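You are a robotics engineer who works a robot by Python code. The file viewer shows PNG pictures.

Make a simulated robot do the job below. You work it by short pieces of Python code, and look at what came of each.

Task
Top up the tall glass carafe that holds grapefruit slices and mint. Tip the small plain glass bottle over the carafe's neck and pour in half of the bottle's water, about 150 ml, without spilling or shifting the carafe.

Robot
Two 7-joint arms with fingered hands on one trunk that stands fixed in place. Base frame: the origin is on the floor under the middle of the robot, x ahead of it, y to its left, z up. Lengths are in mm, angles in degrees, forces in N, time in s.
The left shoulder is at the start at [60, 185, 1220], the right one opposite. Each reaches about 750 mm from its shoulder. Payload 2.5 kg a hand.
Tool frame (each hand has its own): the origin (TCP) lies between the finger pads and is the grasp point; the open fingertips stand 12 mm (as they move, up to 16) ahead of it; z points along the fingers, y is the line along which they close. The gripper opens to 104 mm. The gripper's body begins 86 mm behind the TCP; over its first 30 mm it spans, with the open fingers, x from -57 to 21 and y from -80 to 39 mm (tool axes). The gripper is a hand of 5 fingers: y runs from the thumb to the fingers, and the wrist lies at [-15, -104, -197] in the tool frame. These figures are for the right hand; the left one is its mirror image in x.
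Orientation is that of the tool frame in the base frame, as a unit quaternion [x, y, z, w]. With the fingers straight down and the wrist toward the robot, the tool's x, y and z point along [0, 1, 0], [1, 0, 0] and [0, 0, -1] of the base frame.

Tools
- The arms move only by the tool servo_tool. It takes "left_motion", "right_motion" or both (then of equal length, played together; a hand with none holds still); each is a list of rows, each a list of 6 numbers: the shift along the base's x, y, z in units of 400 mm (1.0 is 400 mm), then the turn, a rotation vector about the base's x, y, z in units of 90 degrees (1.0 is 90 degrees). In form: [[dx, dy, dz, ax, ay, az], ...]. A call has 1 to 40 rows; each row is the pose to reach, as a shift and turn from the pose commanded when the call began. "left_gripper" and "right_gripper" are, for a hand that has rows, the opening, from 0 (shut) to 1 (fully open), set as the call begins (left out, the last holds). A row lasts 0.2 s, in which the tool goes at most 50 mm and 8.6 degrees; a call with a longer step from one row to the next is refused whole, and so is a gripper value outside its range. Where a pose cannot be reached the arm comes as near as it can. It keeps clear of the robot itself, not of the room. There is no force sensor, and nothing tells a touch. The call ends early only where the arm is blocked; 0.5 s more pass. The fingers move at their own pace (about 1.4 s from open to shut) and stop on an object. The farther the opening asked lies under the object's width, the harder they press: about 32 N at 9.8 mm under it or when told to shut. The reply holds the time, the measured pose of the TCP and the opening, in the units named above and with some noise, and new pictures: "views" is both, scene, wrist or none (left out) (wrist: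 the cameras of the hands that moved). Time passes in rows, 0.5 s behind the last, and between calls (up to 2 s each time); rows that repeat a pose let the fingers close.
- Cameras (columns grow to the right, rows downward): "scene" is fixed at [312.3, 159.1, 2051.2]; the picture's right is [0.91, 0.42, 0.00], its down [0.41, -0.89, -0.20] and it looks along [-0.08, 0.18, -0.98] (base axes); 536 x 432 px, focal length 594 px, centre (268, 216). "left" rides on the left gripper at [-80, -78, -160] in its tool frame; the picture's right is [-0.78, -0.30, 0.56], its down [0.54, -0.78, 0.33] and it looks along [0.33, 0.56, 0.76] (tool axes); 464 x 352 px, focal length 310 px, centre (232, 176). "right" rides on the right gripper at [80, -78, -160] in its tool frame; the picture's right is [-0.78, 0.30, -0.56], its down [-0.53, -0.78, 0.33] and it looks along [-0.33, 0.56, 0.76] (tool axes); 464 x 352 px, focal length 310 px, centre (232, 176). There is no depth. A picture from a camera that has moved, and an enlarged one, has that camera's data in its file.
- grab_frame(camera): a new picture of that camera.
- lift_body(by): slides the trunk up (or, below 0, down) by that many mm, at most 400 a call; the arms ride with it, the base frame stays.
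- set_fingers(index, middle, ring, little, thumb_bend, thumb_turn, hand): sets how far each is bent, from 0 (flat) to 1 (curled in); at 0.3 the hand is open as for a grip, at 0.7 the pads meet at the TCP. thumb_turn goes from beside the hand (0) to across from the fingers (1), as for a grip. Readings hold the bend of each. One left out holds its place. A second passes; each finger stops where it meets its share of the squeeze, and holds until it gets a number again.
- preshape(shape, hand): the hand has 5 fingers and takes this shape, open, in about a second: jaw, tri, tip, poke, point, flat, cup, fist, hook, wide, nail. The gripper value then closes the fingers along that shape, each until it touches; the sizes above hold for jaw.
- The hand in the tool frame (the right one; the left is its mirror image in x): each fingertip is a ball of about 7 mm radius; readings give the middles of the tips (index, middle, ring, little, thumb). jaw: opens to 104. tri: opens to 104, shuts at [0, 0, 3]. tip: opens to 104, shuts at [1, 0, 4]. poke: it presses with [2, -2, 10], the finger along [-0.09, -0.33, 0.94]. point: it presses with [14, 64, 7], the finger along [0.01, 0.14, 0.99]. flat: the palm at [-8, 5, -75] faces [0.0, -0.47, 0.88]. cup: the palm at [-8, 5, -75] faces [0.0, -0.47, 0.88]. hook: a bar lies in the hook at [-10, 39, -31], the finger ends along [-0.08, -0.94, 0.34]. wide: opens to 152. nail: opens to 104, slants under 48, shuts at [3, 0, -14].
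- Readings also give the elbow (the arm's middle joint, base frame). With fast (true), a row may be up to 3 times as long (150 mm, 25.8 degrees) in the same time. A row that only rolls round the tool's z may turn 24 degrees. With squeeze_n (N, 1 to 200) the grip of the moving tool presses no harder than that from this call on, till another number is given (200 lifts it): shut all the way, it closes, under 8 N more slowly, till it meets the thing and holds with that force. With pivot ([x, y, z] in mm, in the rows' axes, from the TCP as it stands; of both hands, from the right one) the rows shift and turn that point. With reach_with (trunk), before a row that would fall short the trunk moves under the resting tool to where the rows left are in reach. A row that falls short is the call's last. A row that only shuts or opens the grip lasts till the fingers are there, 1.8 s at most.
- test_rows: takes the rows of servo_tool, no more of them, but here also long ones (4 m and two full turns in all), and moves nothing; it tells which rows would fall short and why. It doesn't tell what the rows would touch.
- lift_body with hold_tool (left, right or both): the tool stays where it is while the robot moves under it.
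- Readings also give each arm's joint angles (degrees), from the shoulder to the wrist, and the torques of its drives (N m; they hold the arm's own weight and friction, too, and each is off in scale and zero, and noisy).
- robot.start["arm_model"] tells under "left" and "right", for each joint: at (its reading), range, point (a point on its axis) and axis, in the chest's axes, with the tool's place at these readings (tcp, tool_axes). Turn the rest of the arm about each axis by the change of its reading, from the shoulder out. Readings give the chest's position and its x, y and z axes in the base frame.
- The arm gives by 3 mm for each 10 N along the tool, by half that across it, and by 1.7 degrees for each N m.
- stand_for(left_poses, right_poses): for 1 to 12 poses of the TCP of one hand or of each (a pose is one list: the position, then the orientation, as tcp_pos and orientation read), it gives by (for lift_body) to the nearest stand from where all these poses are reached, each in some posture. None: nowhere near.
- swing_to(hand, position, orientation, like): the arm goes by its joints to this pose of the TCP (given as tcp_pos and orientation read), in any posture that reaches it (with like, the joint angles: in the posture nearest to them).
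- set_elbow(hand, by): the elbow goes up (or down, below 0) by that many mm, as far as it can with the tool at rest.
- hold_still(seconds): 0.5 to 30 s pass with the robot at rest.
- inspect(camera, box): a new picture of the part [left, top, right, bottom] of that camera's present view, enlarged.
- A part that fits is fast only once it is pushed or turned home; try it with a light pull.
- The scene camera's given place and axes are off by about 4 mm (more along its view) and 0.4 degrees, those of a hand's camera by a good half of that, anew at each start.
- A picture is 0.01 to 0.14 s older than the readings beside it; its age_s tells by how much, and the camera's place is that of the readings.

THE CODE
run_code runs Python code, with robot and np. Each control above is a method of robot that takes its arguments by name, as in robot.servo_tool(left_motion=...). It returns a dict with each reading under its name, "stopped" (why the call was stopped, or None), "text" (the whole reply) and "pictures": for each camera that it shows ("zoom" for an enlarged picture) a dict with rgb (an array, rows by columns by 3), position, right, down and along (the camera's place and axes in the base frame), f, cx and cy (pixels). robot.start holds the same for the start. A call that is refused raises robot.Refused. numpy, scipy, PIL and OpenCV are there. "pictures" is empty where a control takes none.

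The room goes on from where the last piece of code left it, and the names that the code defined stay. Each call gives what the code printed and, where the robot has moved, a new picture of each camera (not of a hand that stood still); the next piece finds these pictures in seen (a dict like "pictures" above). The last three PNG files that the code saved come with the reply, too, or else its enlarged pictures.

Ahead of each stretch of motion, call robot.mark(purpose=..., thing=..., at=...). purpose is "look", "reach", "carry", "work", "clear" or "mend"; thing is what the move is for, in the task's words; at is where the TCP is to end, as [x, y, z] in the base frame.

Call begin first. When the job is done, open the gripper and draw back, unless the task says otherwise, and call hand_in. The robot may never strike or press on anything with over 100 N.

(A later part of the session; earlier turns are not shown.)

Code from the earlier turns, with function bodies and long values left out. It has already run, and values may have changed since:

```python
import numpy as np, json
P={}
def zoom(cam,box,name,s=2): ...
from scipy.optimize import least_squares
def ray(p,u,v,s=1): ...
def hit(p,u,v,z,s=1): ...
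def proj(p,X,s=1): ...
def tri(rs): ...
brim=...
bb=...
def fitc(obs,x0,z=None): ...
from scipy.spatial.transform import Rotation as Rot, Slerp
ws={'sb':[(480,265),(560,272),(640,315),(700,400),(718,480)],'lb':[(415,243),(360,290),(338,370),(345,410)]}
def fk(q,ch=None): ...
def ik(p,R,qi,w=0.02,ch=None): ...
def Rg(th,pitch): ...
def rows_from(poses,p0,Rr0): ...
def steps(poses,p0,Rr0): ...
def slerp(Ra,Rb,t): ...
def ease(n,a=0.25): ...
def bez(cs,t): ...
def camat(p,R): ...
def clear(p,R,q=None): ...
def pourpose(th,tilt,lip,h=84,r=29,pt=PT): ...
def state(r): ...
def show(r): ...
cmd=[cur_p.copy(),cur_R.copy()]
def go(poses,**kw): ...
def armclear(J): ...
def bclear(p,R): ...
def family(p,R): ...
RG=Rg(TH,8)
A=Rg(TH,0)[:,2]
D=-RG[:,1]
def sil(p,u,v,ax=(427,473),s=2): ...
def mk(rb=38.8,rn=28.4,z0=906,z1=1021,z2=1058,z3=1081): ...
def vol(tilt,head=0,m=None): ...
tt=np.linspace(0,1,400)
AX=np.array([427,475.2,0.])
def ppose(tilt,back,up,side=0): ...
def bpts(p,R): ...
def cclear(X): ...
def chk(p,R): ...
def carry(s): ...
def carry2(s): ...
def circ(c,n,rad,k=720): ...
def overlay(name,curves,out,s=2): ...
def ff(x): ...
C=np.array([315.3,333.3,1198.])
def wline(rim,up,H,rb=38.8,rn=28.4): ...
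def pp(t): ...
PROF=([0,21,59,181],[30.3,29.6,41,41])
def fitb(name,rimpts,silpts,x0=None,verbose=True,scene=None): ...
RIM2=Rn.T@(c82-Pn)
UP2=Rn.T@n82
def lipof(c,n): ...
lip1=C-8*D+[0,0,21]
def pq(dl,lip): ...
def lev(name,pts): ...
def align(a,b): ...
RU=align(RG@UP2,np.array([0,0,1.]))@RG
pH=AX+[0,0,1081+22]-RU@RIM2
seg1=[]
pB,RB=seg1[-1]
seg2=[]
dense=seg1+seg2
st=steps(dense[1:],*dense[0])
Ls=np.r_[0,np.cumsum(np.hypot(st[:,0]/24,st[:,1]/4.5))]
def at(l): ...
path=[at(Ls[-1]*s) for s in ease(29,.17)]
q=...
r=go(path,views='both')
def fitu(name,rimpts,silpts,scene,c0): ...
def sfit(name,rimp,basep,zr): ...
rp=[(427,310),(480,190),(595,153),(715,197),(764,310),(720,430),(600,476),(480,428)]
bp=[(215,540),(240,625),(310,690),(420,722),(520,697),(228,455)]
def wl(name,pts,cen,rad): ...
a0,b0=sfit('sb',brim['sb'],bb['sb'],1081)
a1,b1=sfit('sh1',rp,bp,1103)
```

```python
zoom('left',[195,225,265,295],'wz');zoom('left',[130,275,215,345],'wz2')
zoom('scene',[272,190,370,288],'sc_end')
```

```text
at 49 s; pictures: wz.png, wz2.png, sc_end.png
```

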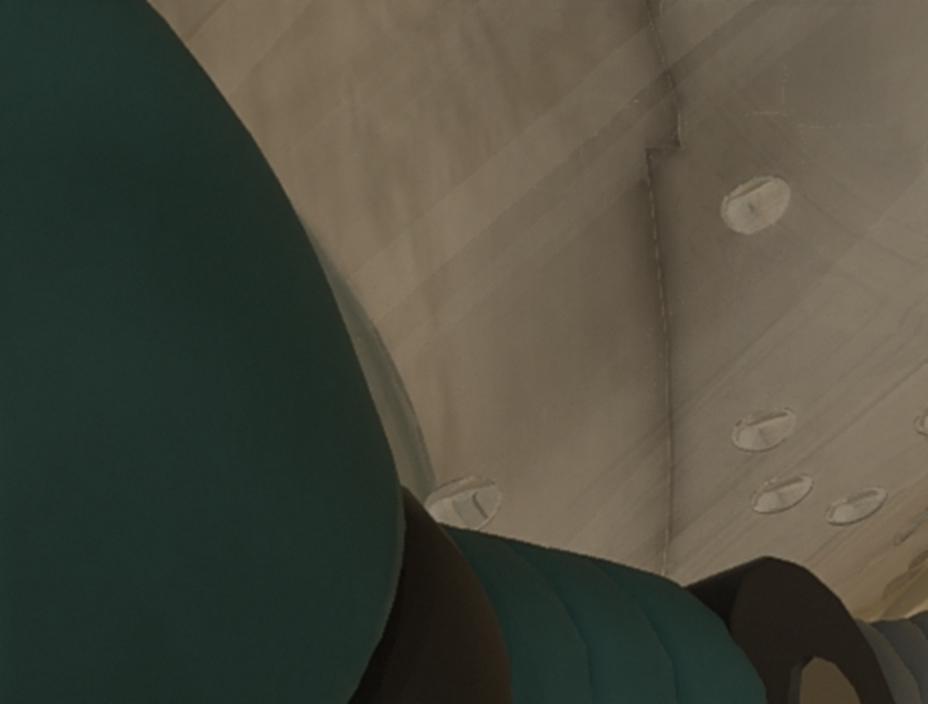

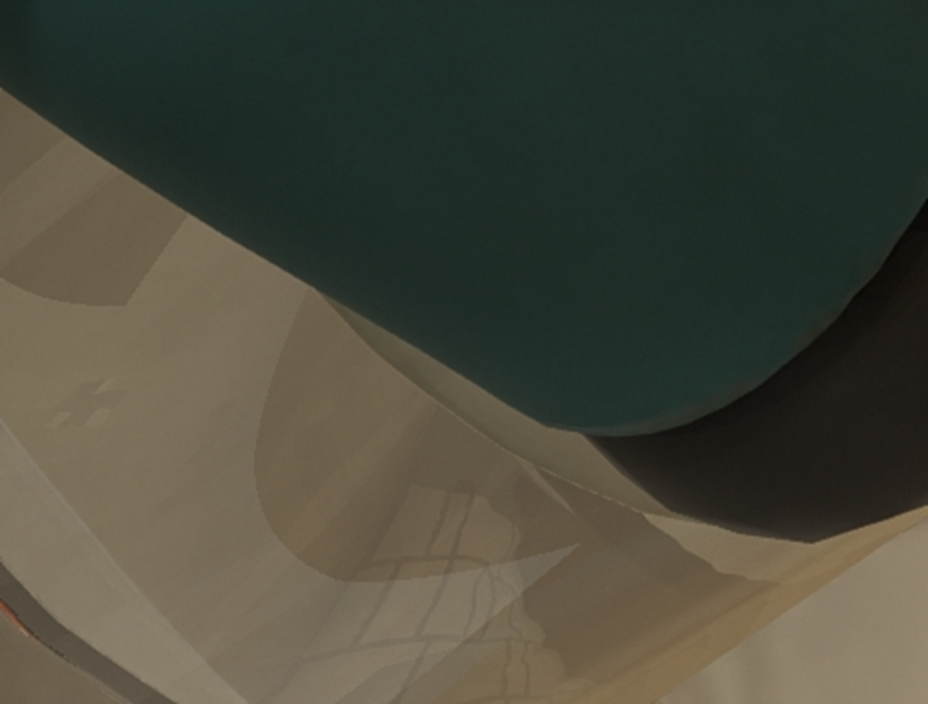

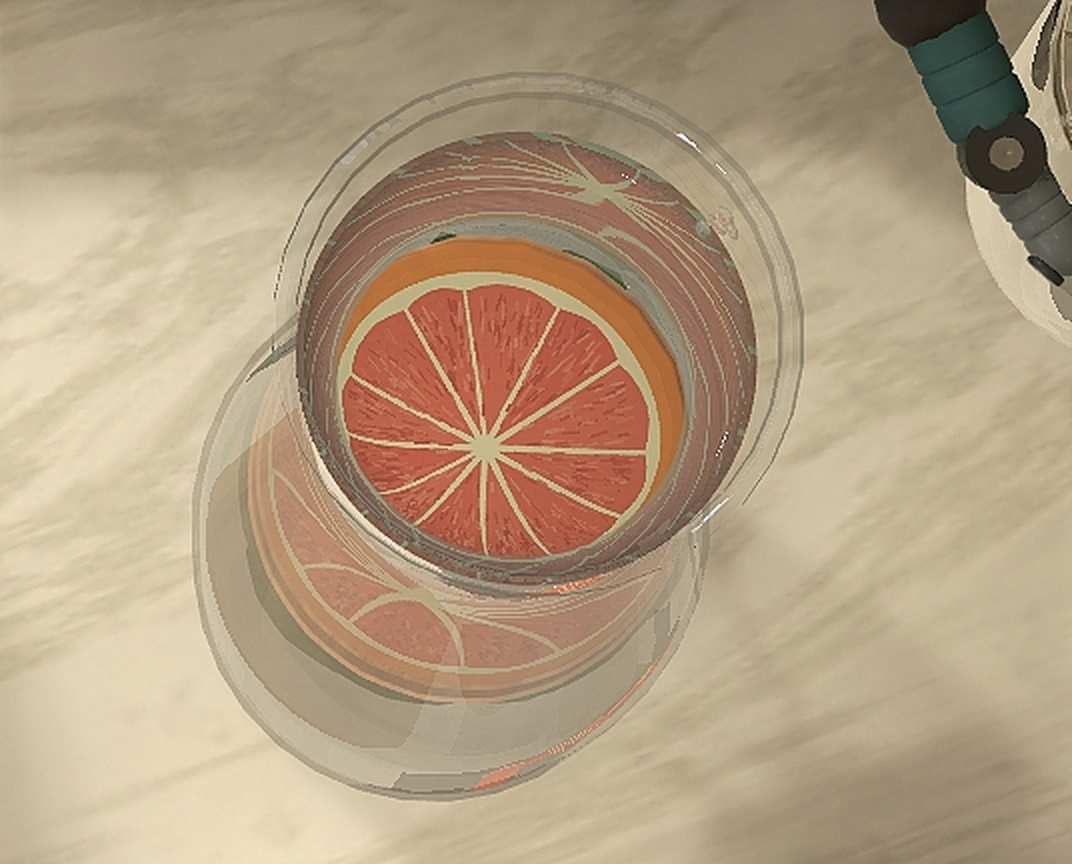

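```python
def cyl(p,u,v,cen,rad,far):
    o,d=ray(p,u,v,2);w=o[:2]-cen;a=d[:2]@d[:2];b=w@d[:2];c=w@w-rad**2
    return round((o+d*(-b+(1 if far else -1)*np.sqrt(b*b-a*c))/a)[2],1)
for rad in(39,41):
    cn=np.array([425.0,475.0])
    print(rad,'now far',[cyl(P['wz'],*x,cn,rad,1)-21.2 for x in[(320,245),(375,335),(415,420),(435,485)]],'near',[cyl(P['wz2'],*x,cn,rad,0)-21.2 for x in[(330,305),(420,390),(520,457),(640,510)]])
    print(rad,'start far',[cyl(P['lowb'],*x,np.array([427,475.2]),rad,1) for x in[(590,145),(660,215),(700,310),(708,380)]])
e=lev('sc_end',[(530,131),(757,360),(297,365),(510,591),(365,195),(690,195),(720,500)]);print(e)
r1,z1=35.7,1134.4;r2,z2=e[0];print('carafe gain ml',np.pi*(r1*r1+r1*r2+r2*r2)/3*(z2-z1)/1000)
```

```text
39 now far [np.float64(937.5999999999999), np.float64(937.1999999999999), np.float64(937.0), np.float64(936.5999999999999)] near [np.float64(943.0), np.float64(942.6999999999999), np.float64(942.4), np.float64(941.6999999999999)]
39 start far [np.float64(972.3), np.float64(973.7), np.float64(971.9), np.float64(970.0)]
41 now far [np.float64(936.0), np.float64(935.5999999999999), np.float64(935.3), np.float64(934.8)] near [np.float64(945.4), np.float64(945.3), np.float64(945.3), np.float64(945.1999999999999)]
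41 start far [np.float64(971.0), np.float64(972.5), np.float64(970.6), np.float64(968.4)]
(array([  40. , 1168.1]), np.float64(0.96))
carafe gain ml 151.8372706320117
at 49 s; pictures: none, as the robot has not moved
```

```python
nb=np.array([-2.7,1.5,177.]);nb/=np.linalg.norm(nb)
RD=align(nb,np.array([0,0,1.]))@cmd[1];p0_,R0_=cmd[0].copy(),cmd[1].copy()
pD=p0_+[1.5,0,-21.8]
path=[(p0_+(pD-p0_)*s,slerp(R0_,RD,min(1,s*1.4))) for s in(.15,.42,.68,.86,.95,1)]
robot.mark(purpose='carry',thing='small plain glass bottle',at=pD.round().tolist())
r=go(path,views='both')
zoom('left',[180,60,430,300],'d1');zoom('scene',[358,162,440,244],'sd1')
```

```text
{'stopped': None, 'time_s': 50.4, 'left_tcp_pos': [429.8, 469.6, 985.4], 'left_orientation': [0.271, 0.731, -0.182, 0.598], 'left_opening': 63.8, 'left_joint angles': [-23.1, 39.6, 35.9, 85.7, 122.2, -30.3, -0.3], 'left_joint torques': [3.22, 8.54, 3.61, 3.22, 0.52, 0.41, -0.07], 'left_elbow': [-1.9, 367.8, 1030.1], 'chest position': [2.3, 2.7, 1219.7], 'right_tcp_pos': [323.0, 21.8, 1432.8]}
err [-1.6 -1.8  1.5] [-0.01  0.34  0.17]
at 50 s; pictures: scene, left, d1.png, sd1.png
```

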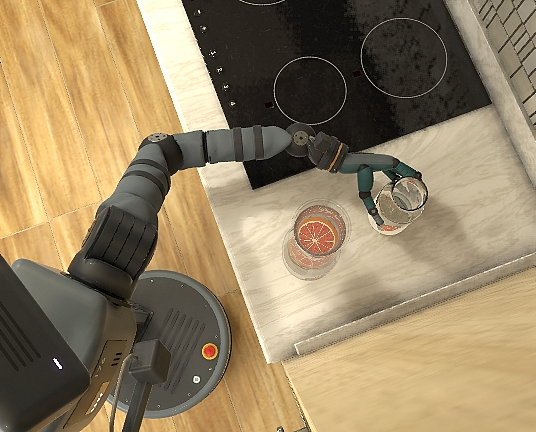

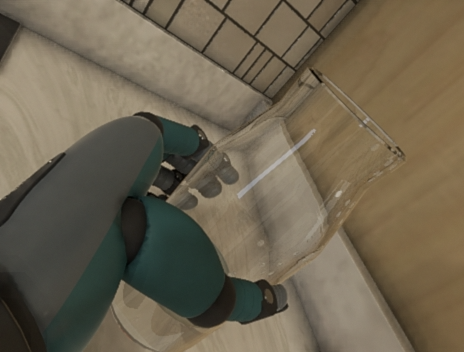

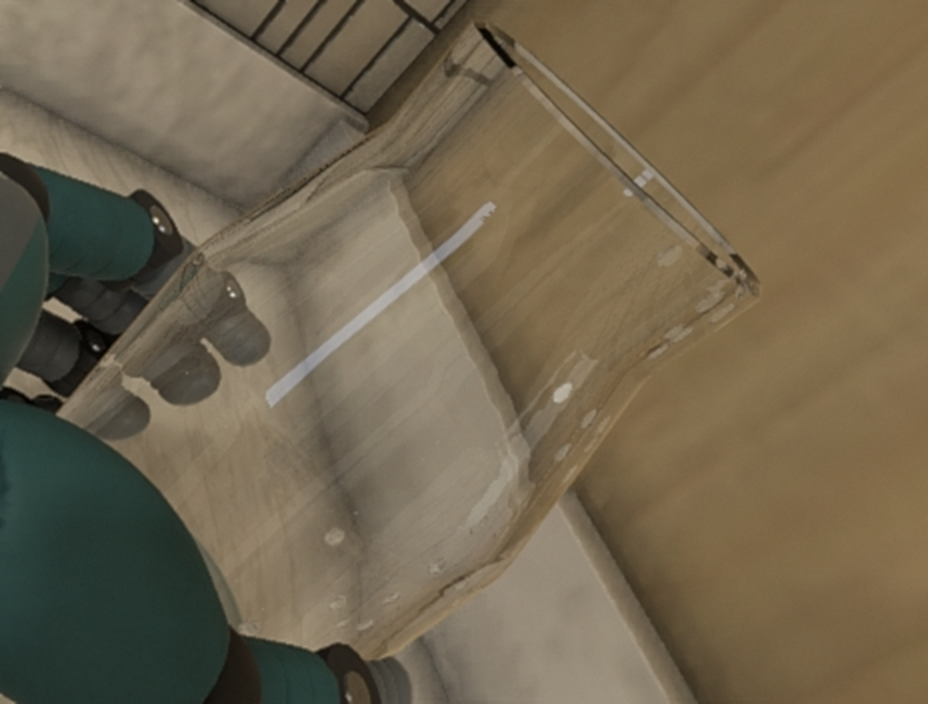

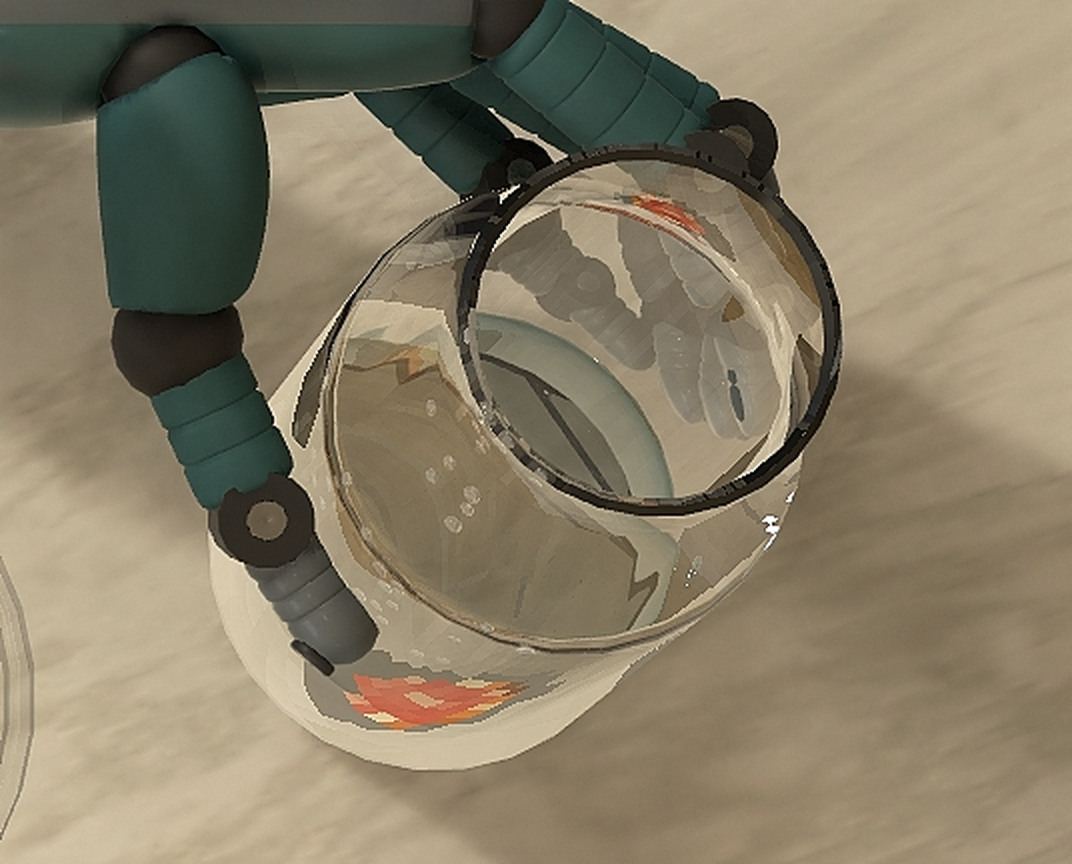

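```python
p0_,R0_=cmd[0].copy(),cmd[1].copy()
pEnd=np.array([315,562,1090.])
robot.mark(purpose='clear',thing='small plain glass bottle',at=pEnd.tolist())
r=go([(p0_,R0_)],left_gripper=1.0)
assert r['left_opening']>100
cs=[p0_,p0_-85*A+[0,0,4],p0_-125*A+[0,0,30],pEnd]
pp_=np.array([bez(cs,t) for t in tt]);L=np.r_[0,np.cumsum(np.linalg.norm(np.diff(pp_,axis=0),axis=1))]
path=[(bez(cs,np.interp(s*L[-1],L,tt)),R0_) for s in ease(10,.3)]
r=go(path,views='both')
zoom('scene',[230,130,480,330],'fin');zoom('left',[220,200,420,352],'finl');zoom('scene',[358,162,440,244],'finb')
```

```text
{'stopped': None, 'time_s': 51.7, 'left_tcp_pos': [430.1, 470.8, 981.9], 'left_orientation': [0.271, 0.733, -0.181, 0.597], 'left_opening': 103.2, 'left_joint angles': [-23.1, 39.5, 35.8, 85.5, 122.1, -30.3, -0.4], 'left_joint torques': [2.44, 8.28, 3.36, 3.64, 0.47, 0.12, -0.12], 'left_elbow': [-5.8, 365.9, 1030.6], 'chest position': [2.5, 3.1, 1219.6], 'right_tcp_pos': [323.2, 22.1, 1432.8]}
err [-1.3 -0.6 -2. ] [0.15 0.53 0.28]
{'stopped': None, 'time_s': 54.0, 'left_tcp_pos': [313.8, 560.4, 1090.2], 'left_orientation': [0.275, 0.73, -0.183, 0.599], 'left_opening': 103.2, 'left_joint angles': [-44.3, 45.6, 68.6, 80.9, 131.4, -52.3, 5.8], 'left_joint torques': [-0.91, 7.03, 4.37, 2.91, 0.79, 0.23, -0.06], 'left_elbow': [-57.5, 391.7, 1087.3], 'chest position': [0.9, 4.0, 1219.9], 'right_tcp_pos': [323.2, 22.1, 1432.8]}
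err [-1.2 -1.6  0.2] [ 0.13  0.13 -0.24]
at 54 s; pictures: scene, left, fin.png, finl.png, finb.png
```

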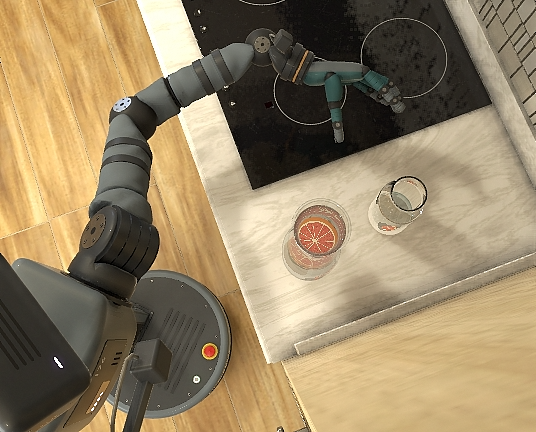

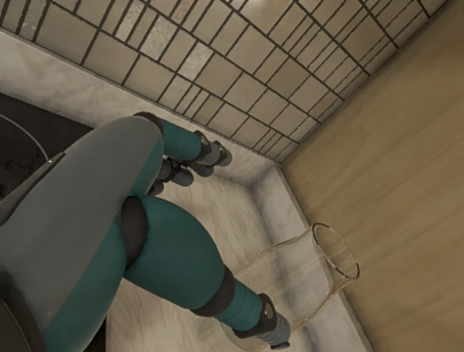

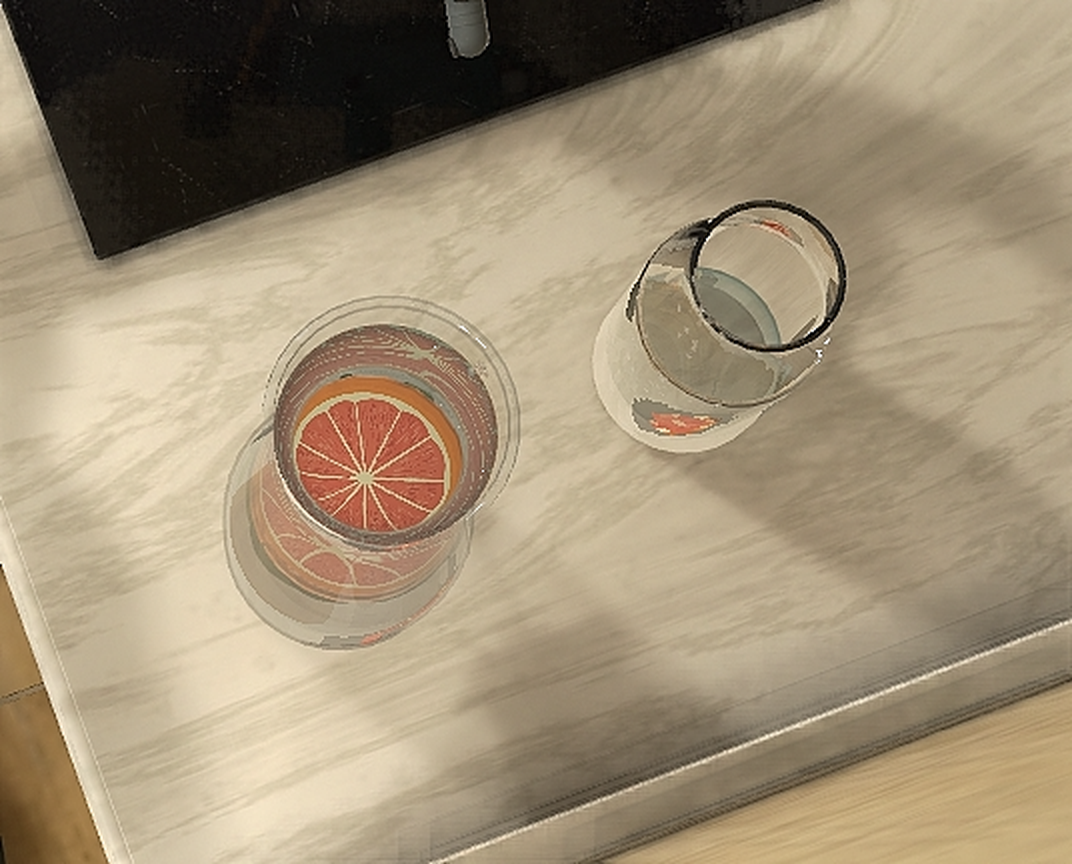

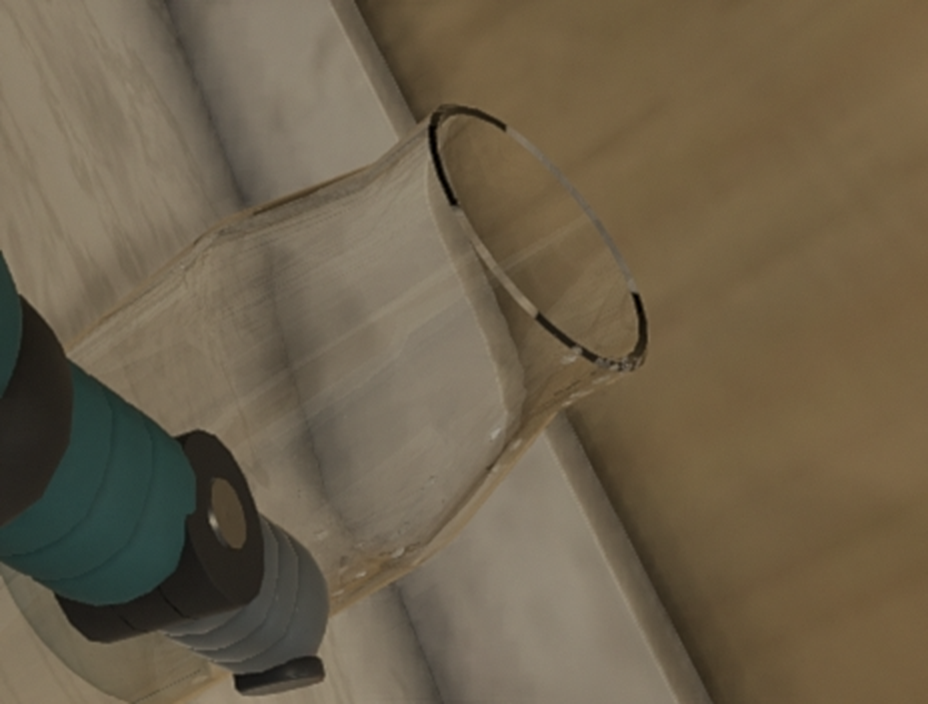

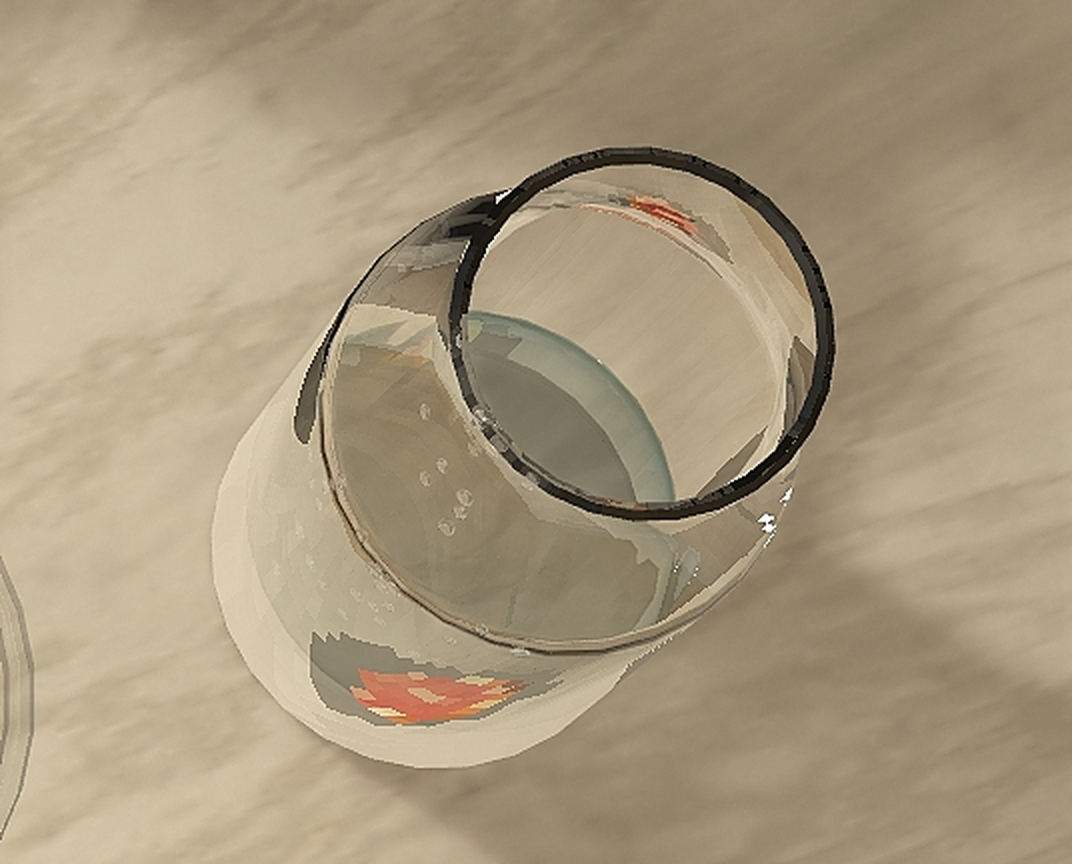

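Request:
hand_in()

```text
Handed in.
```

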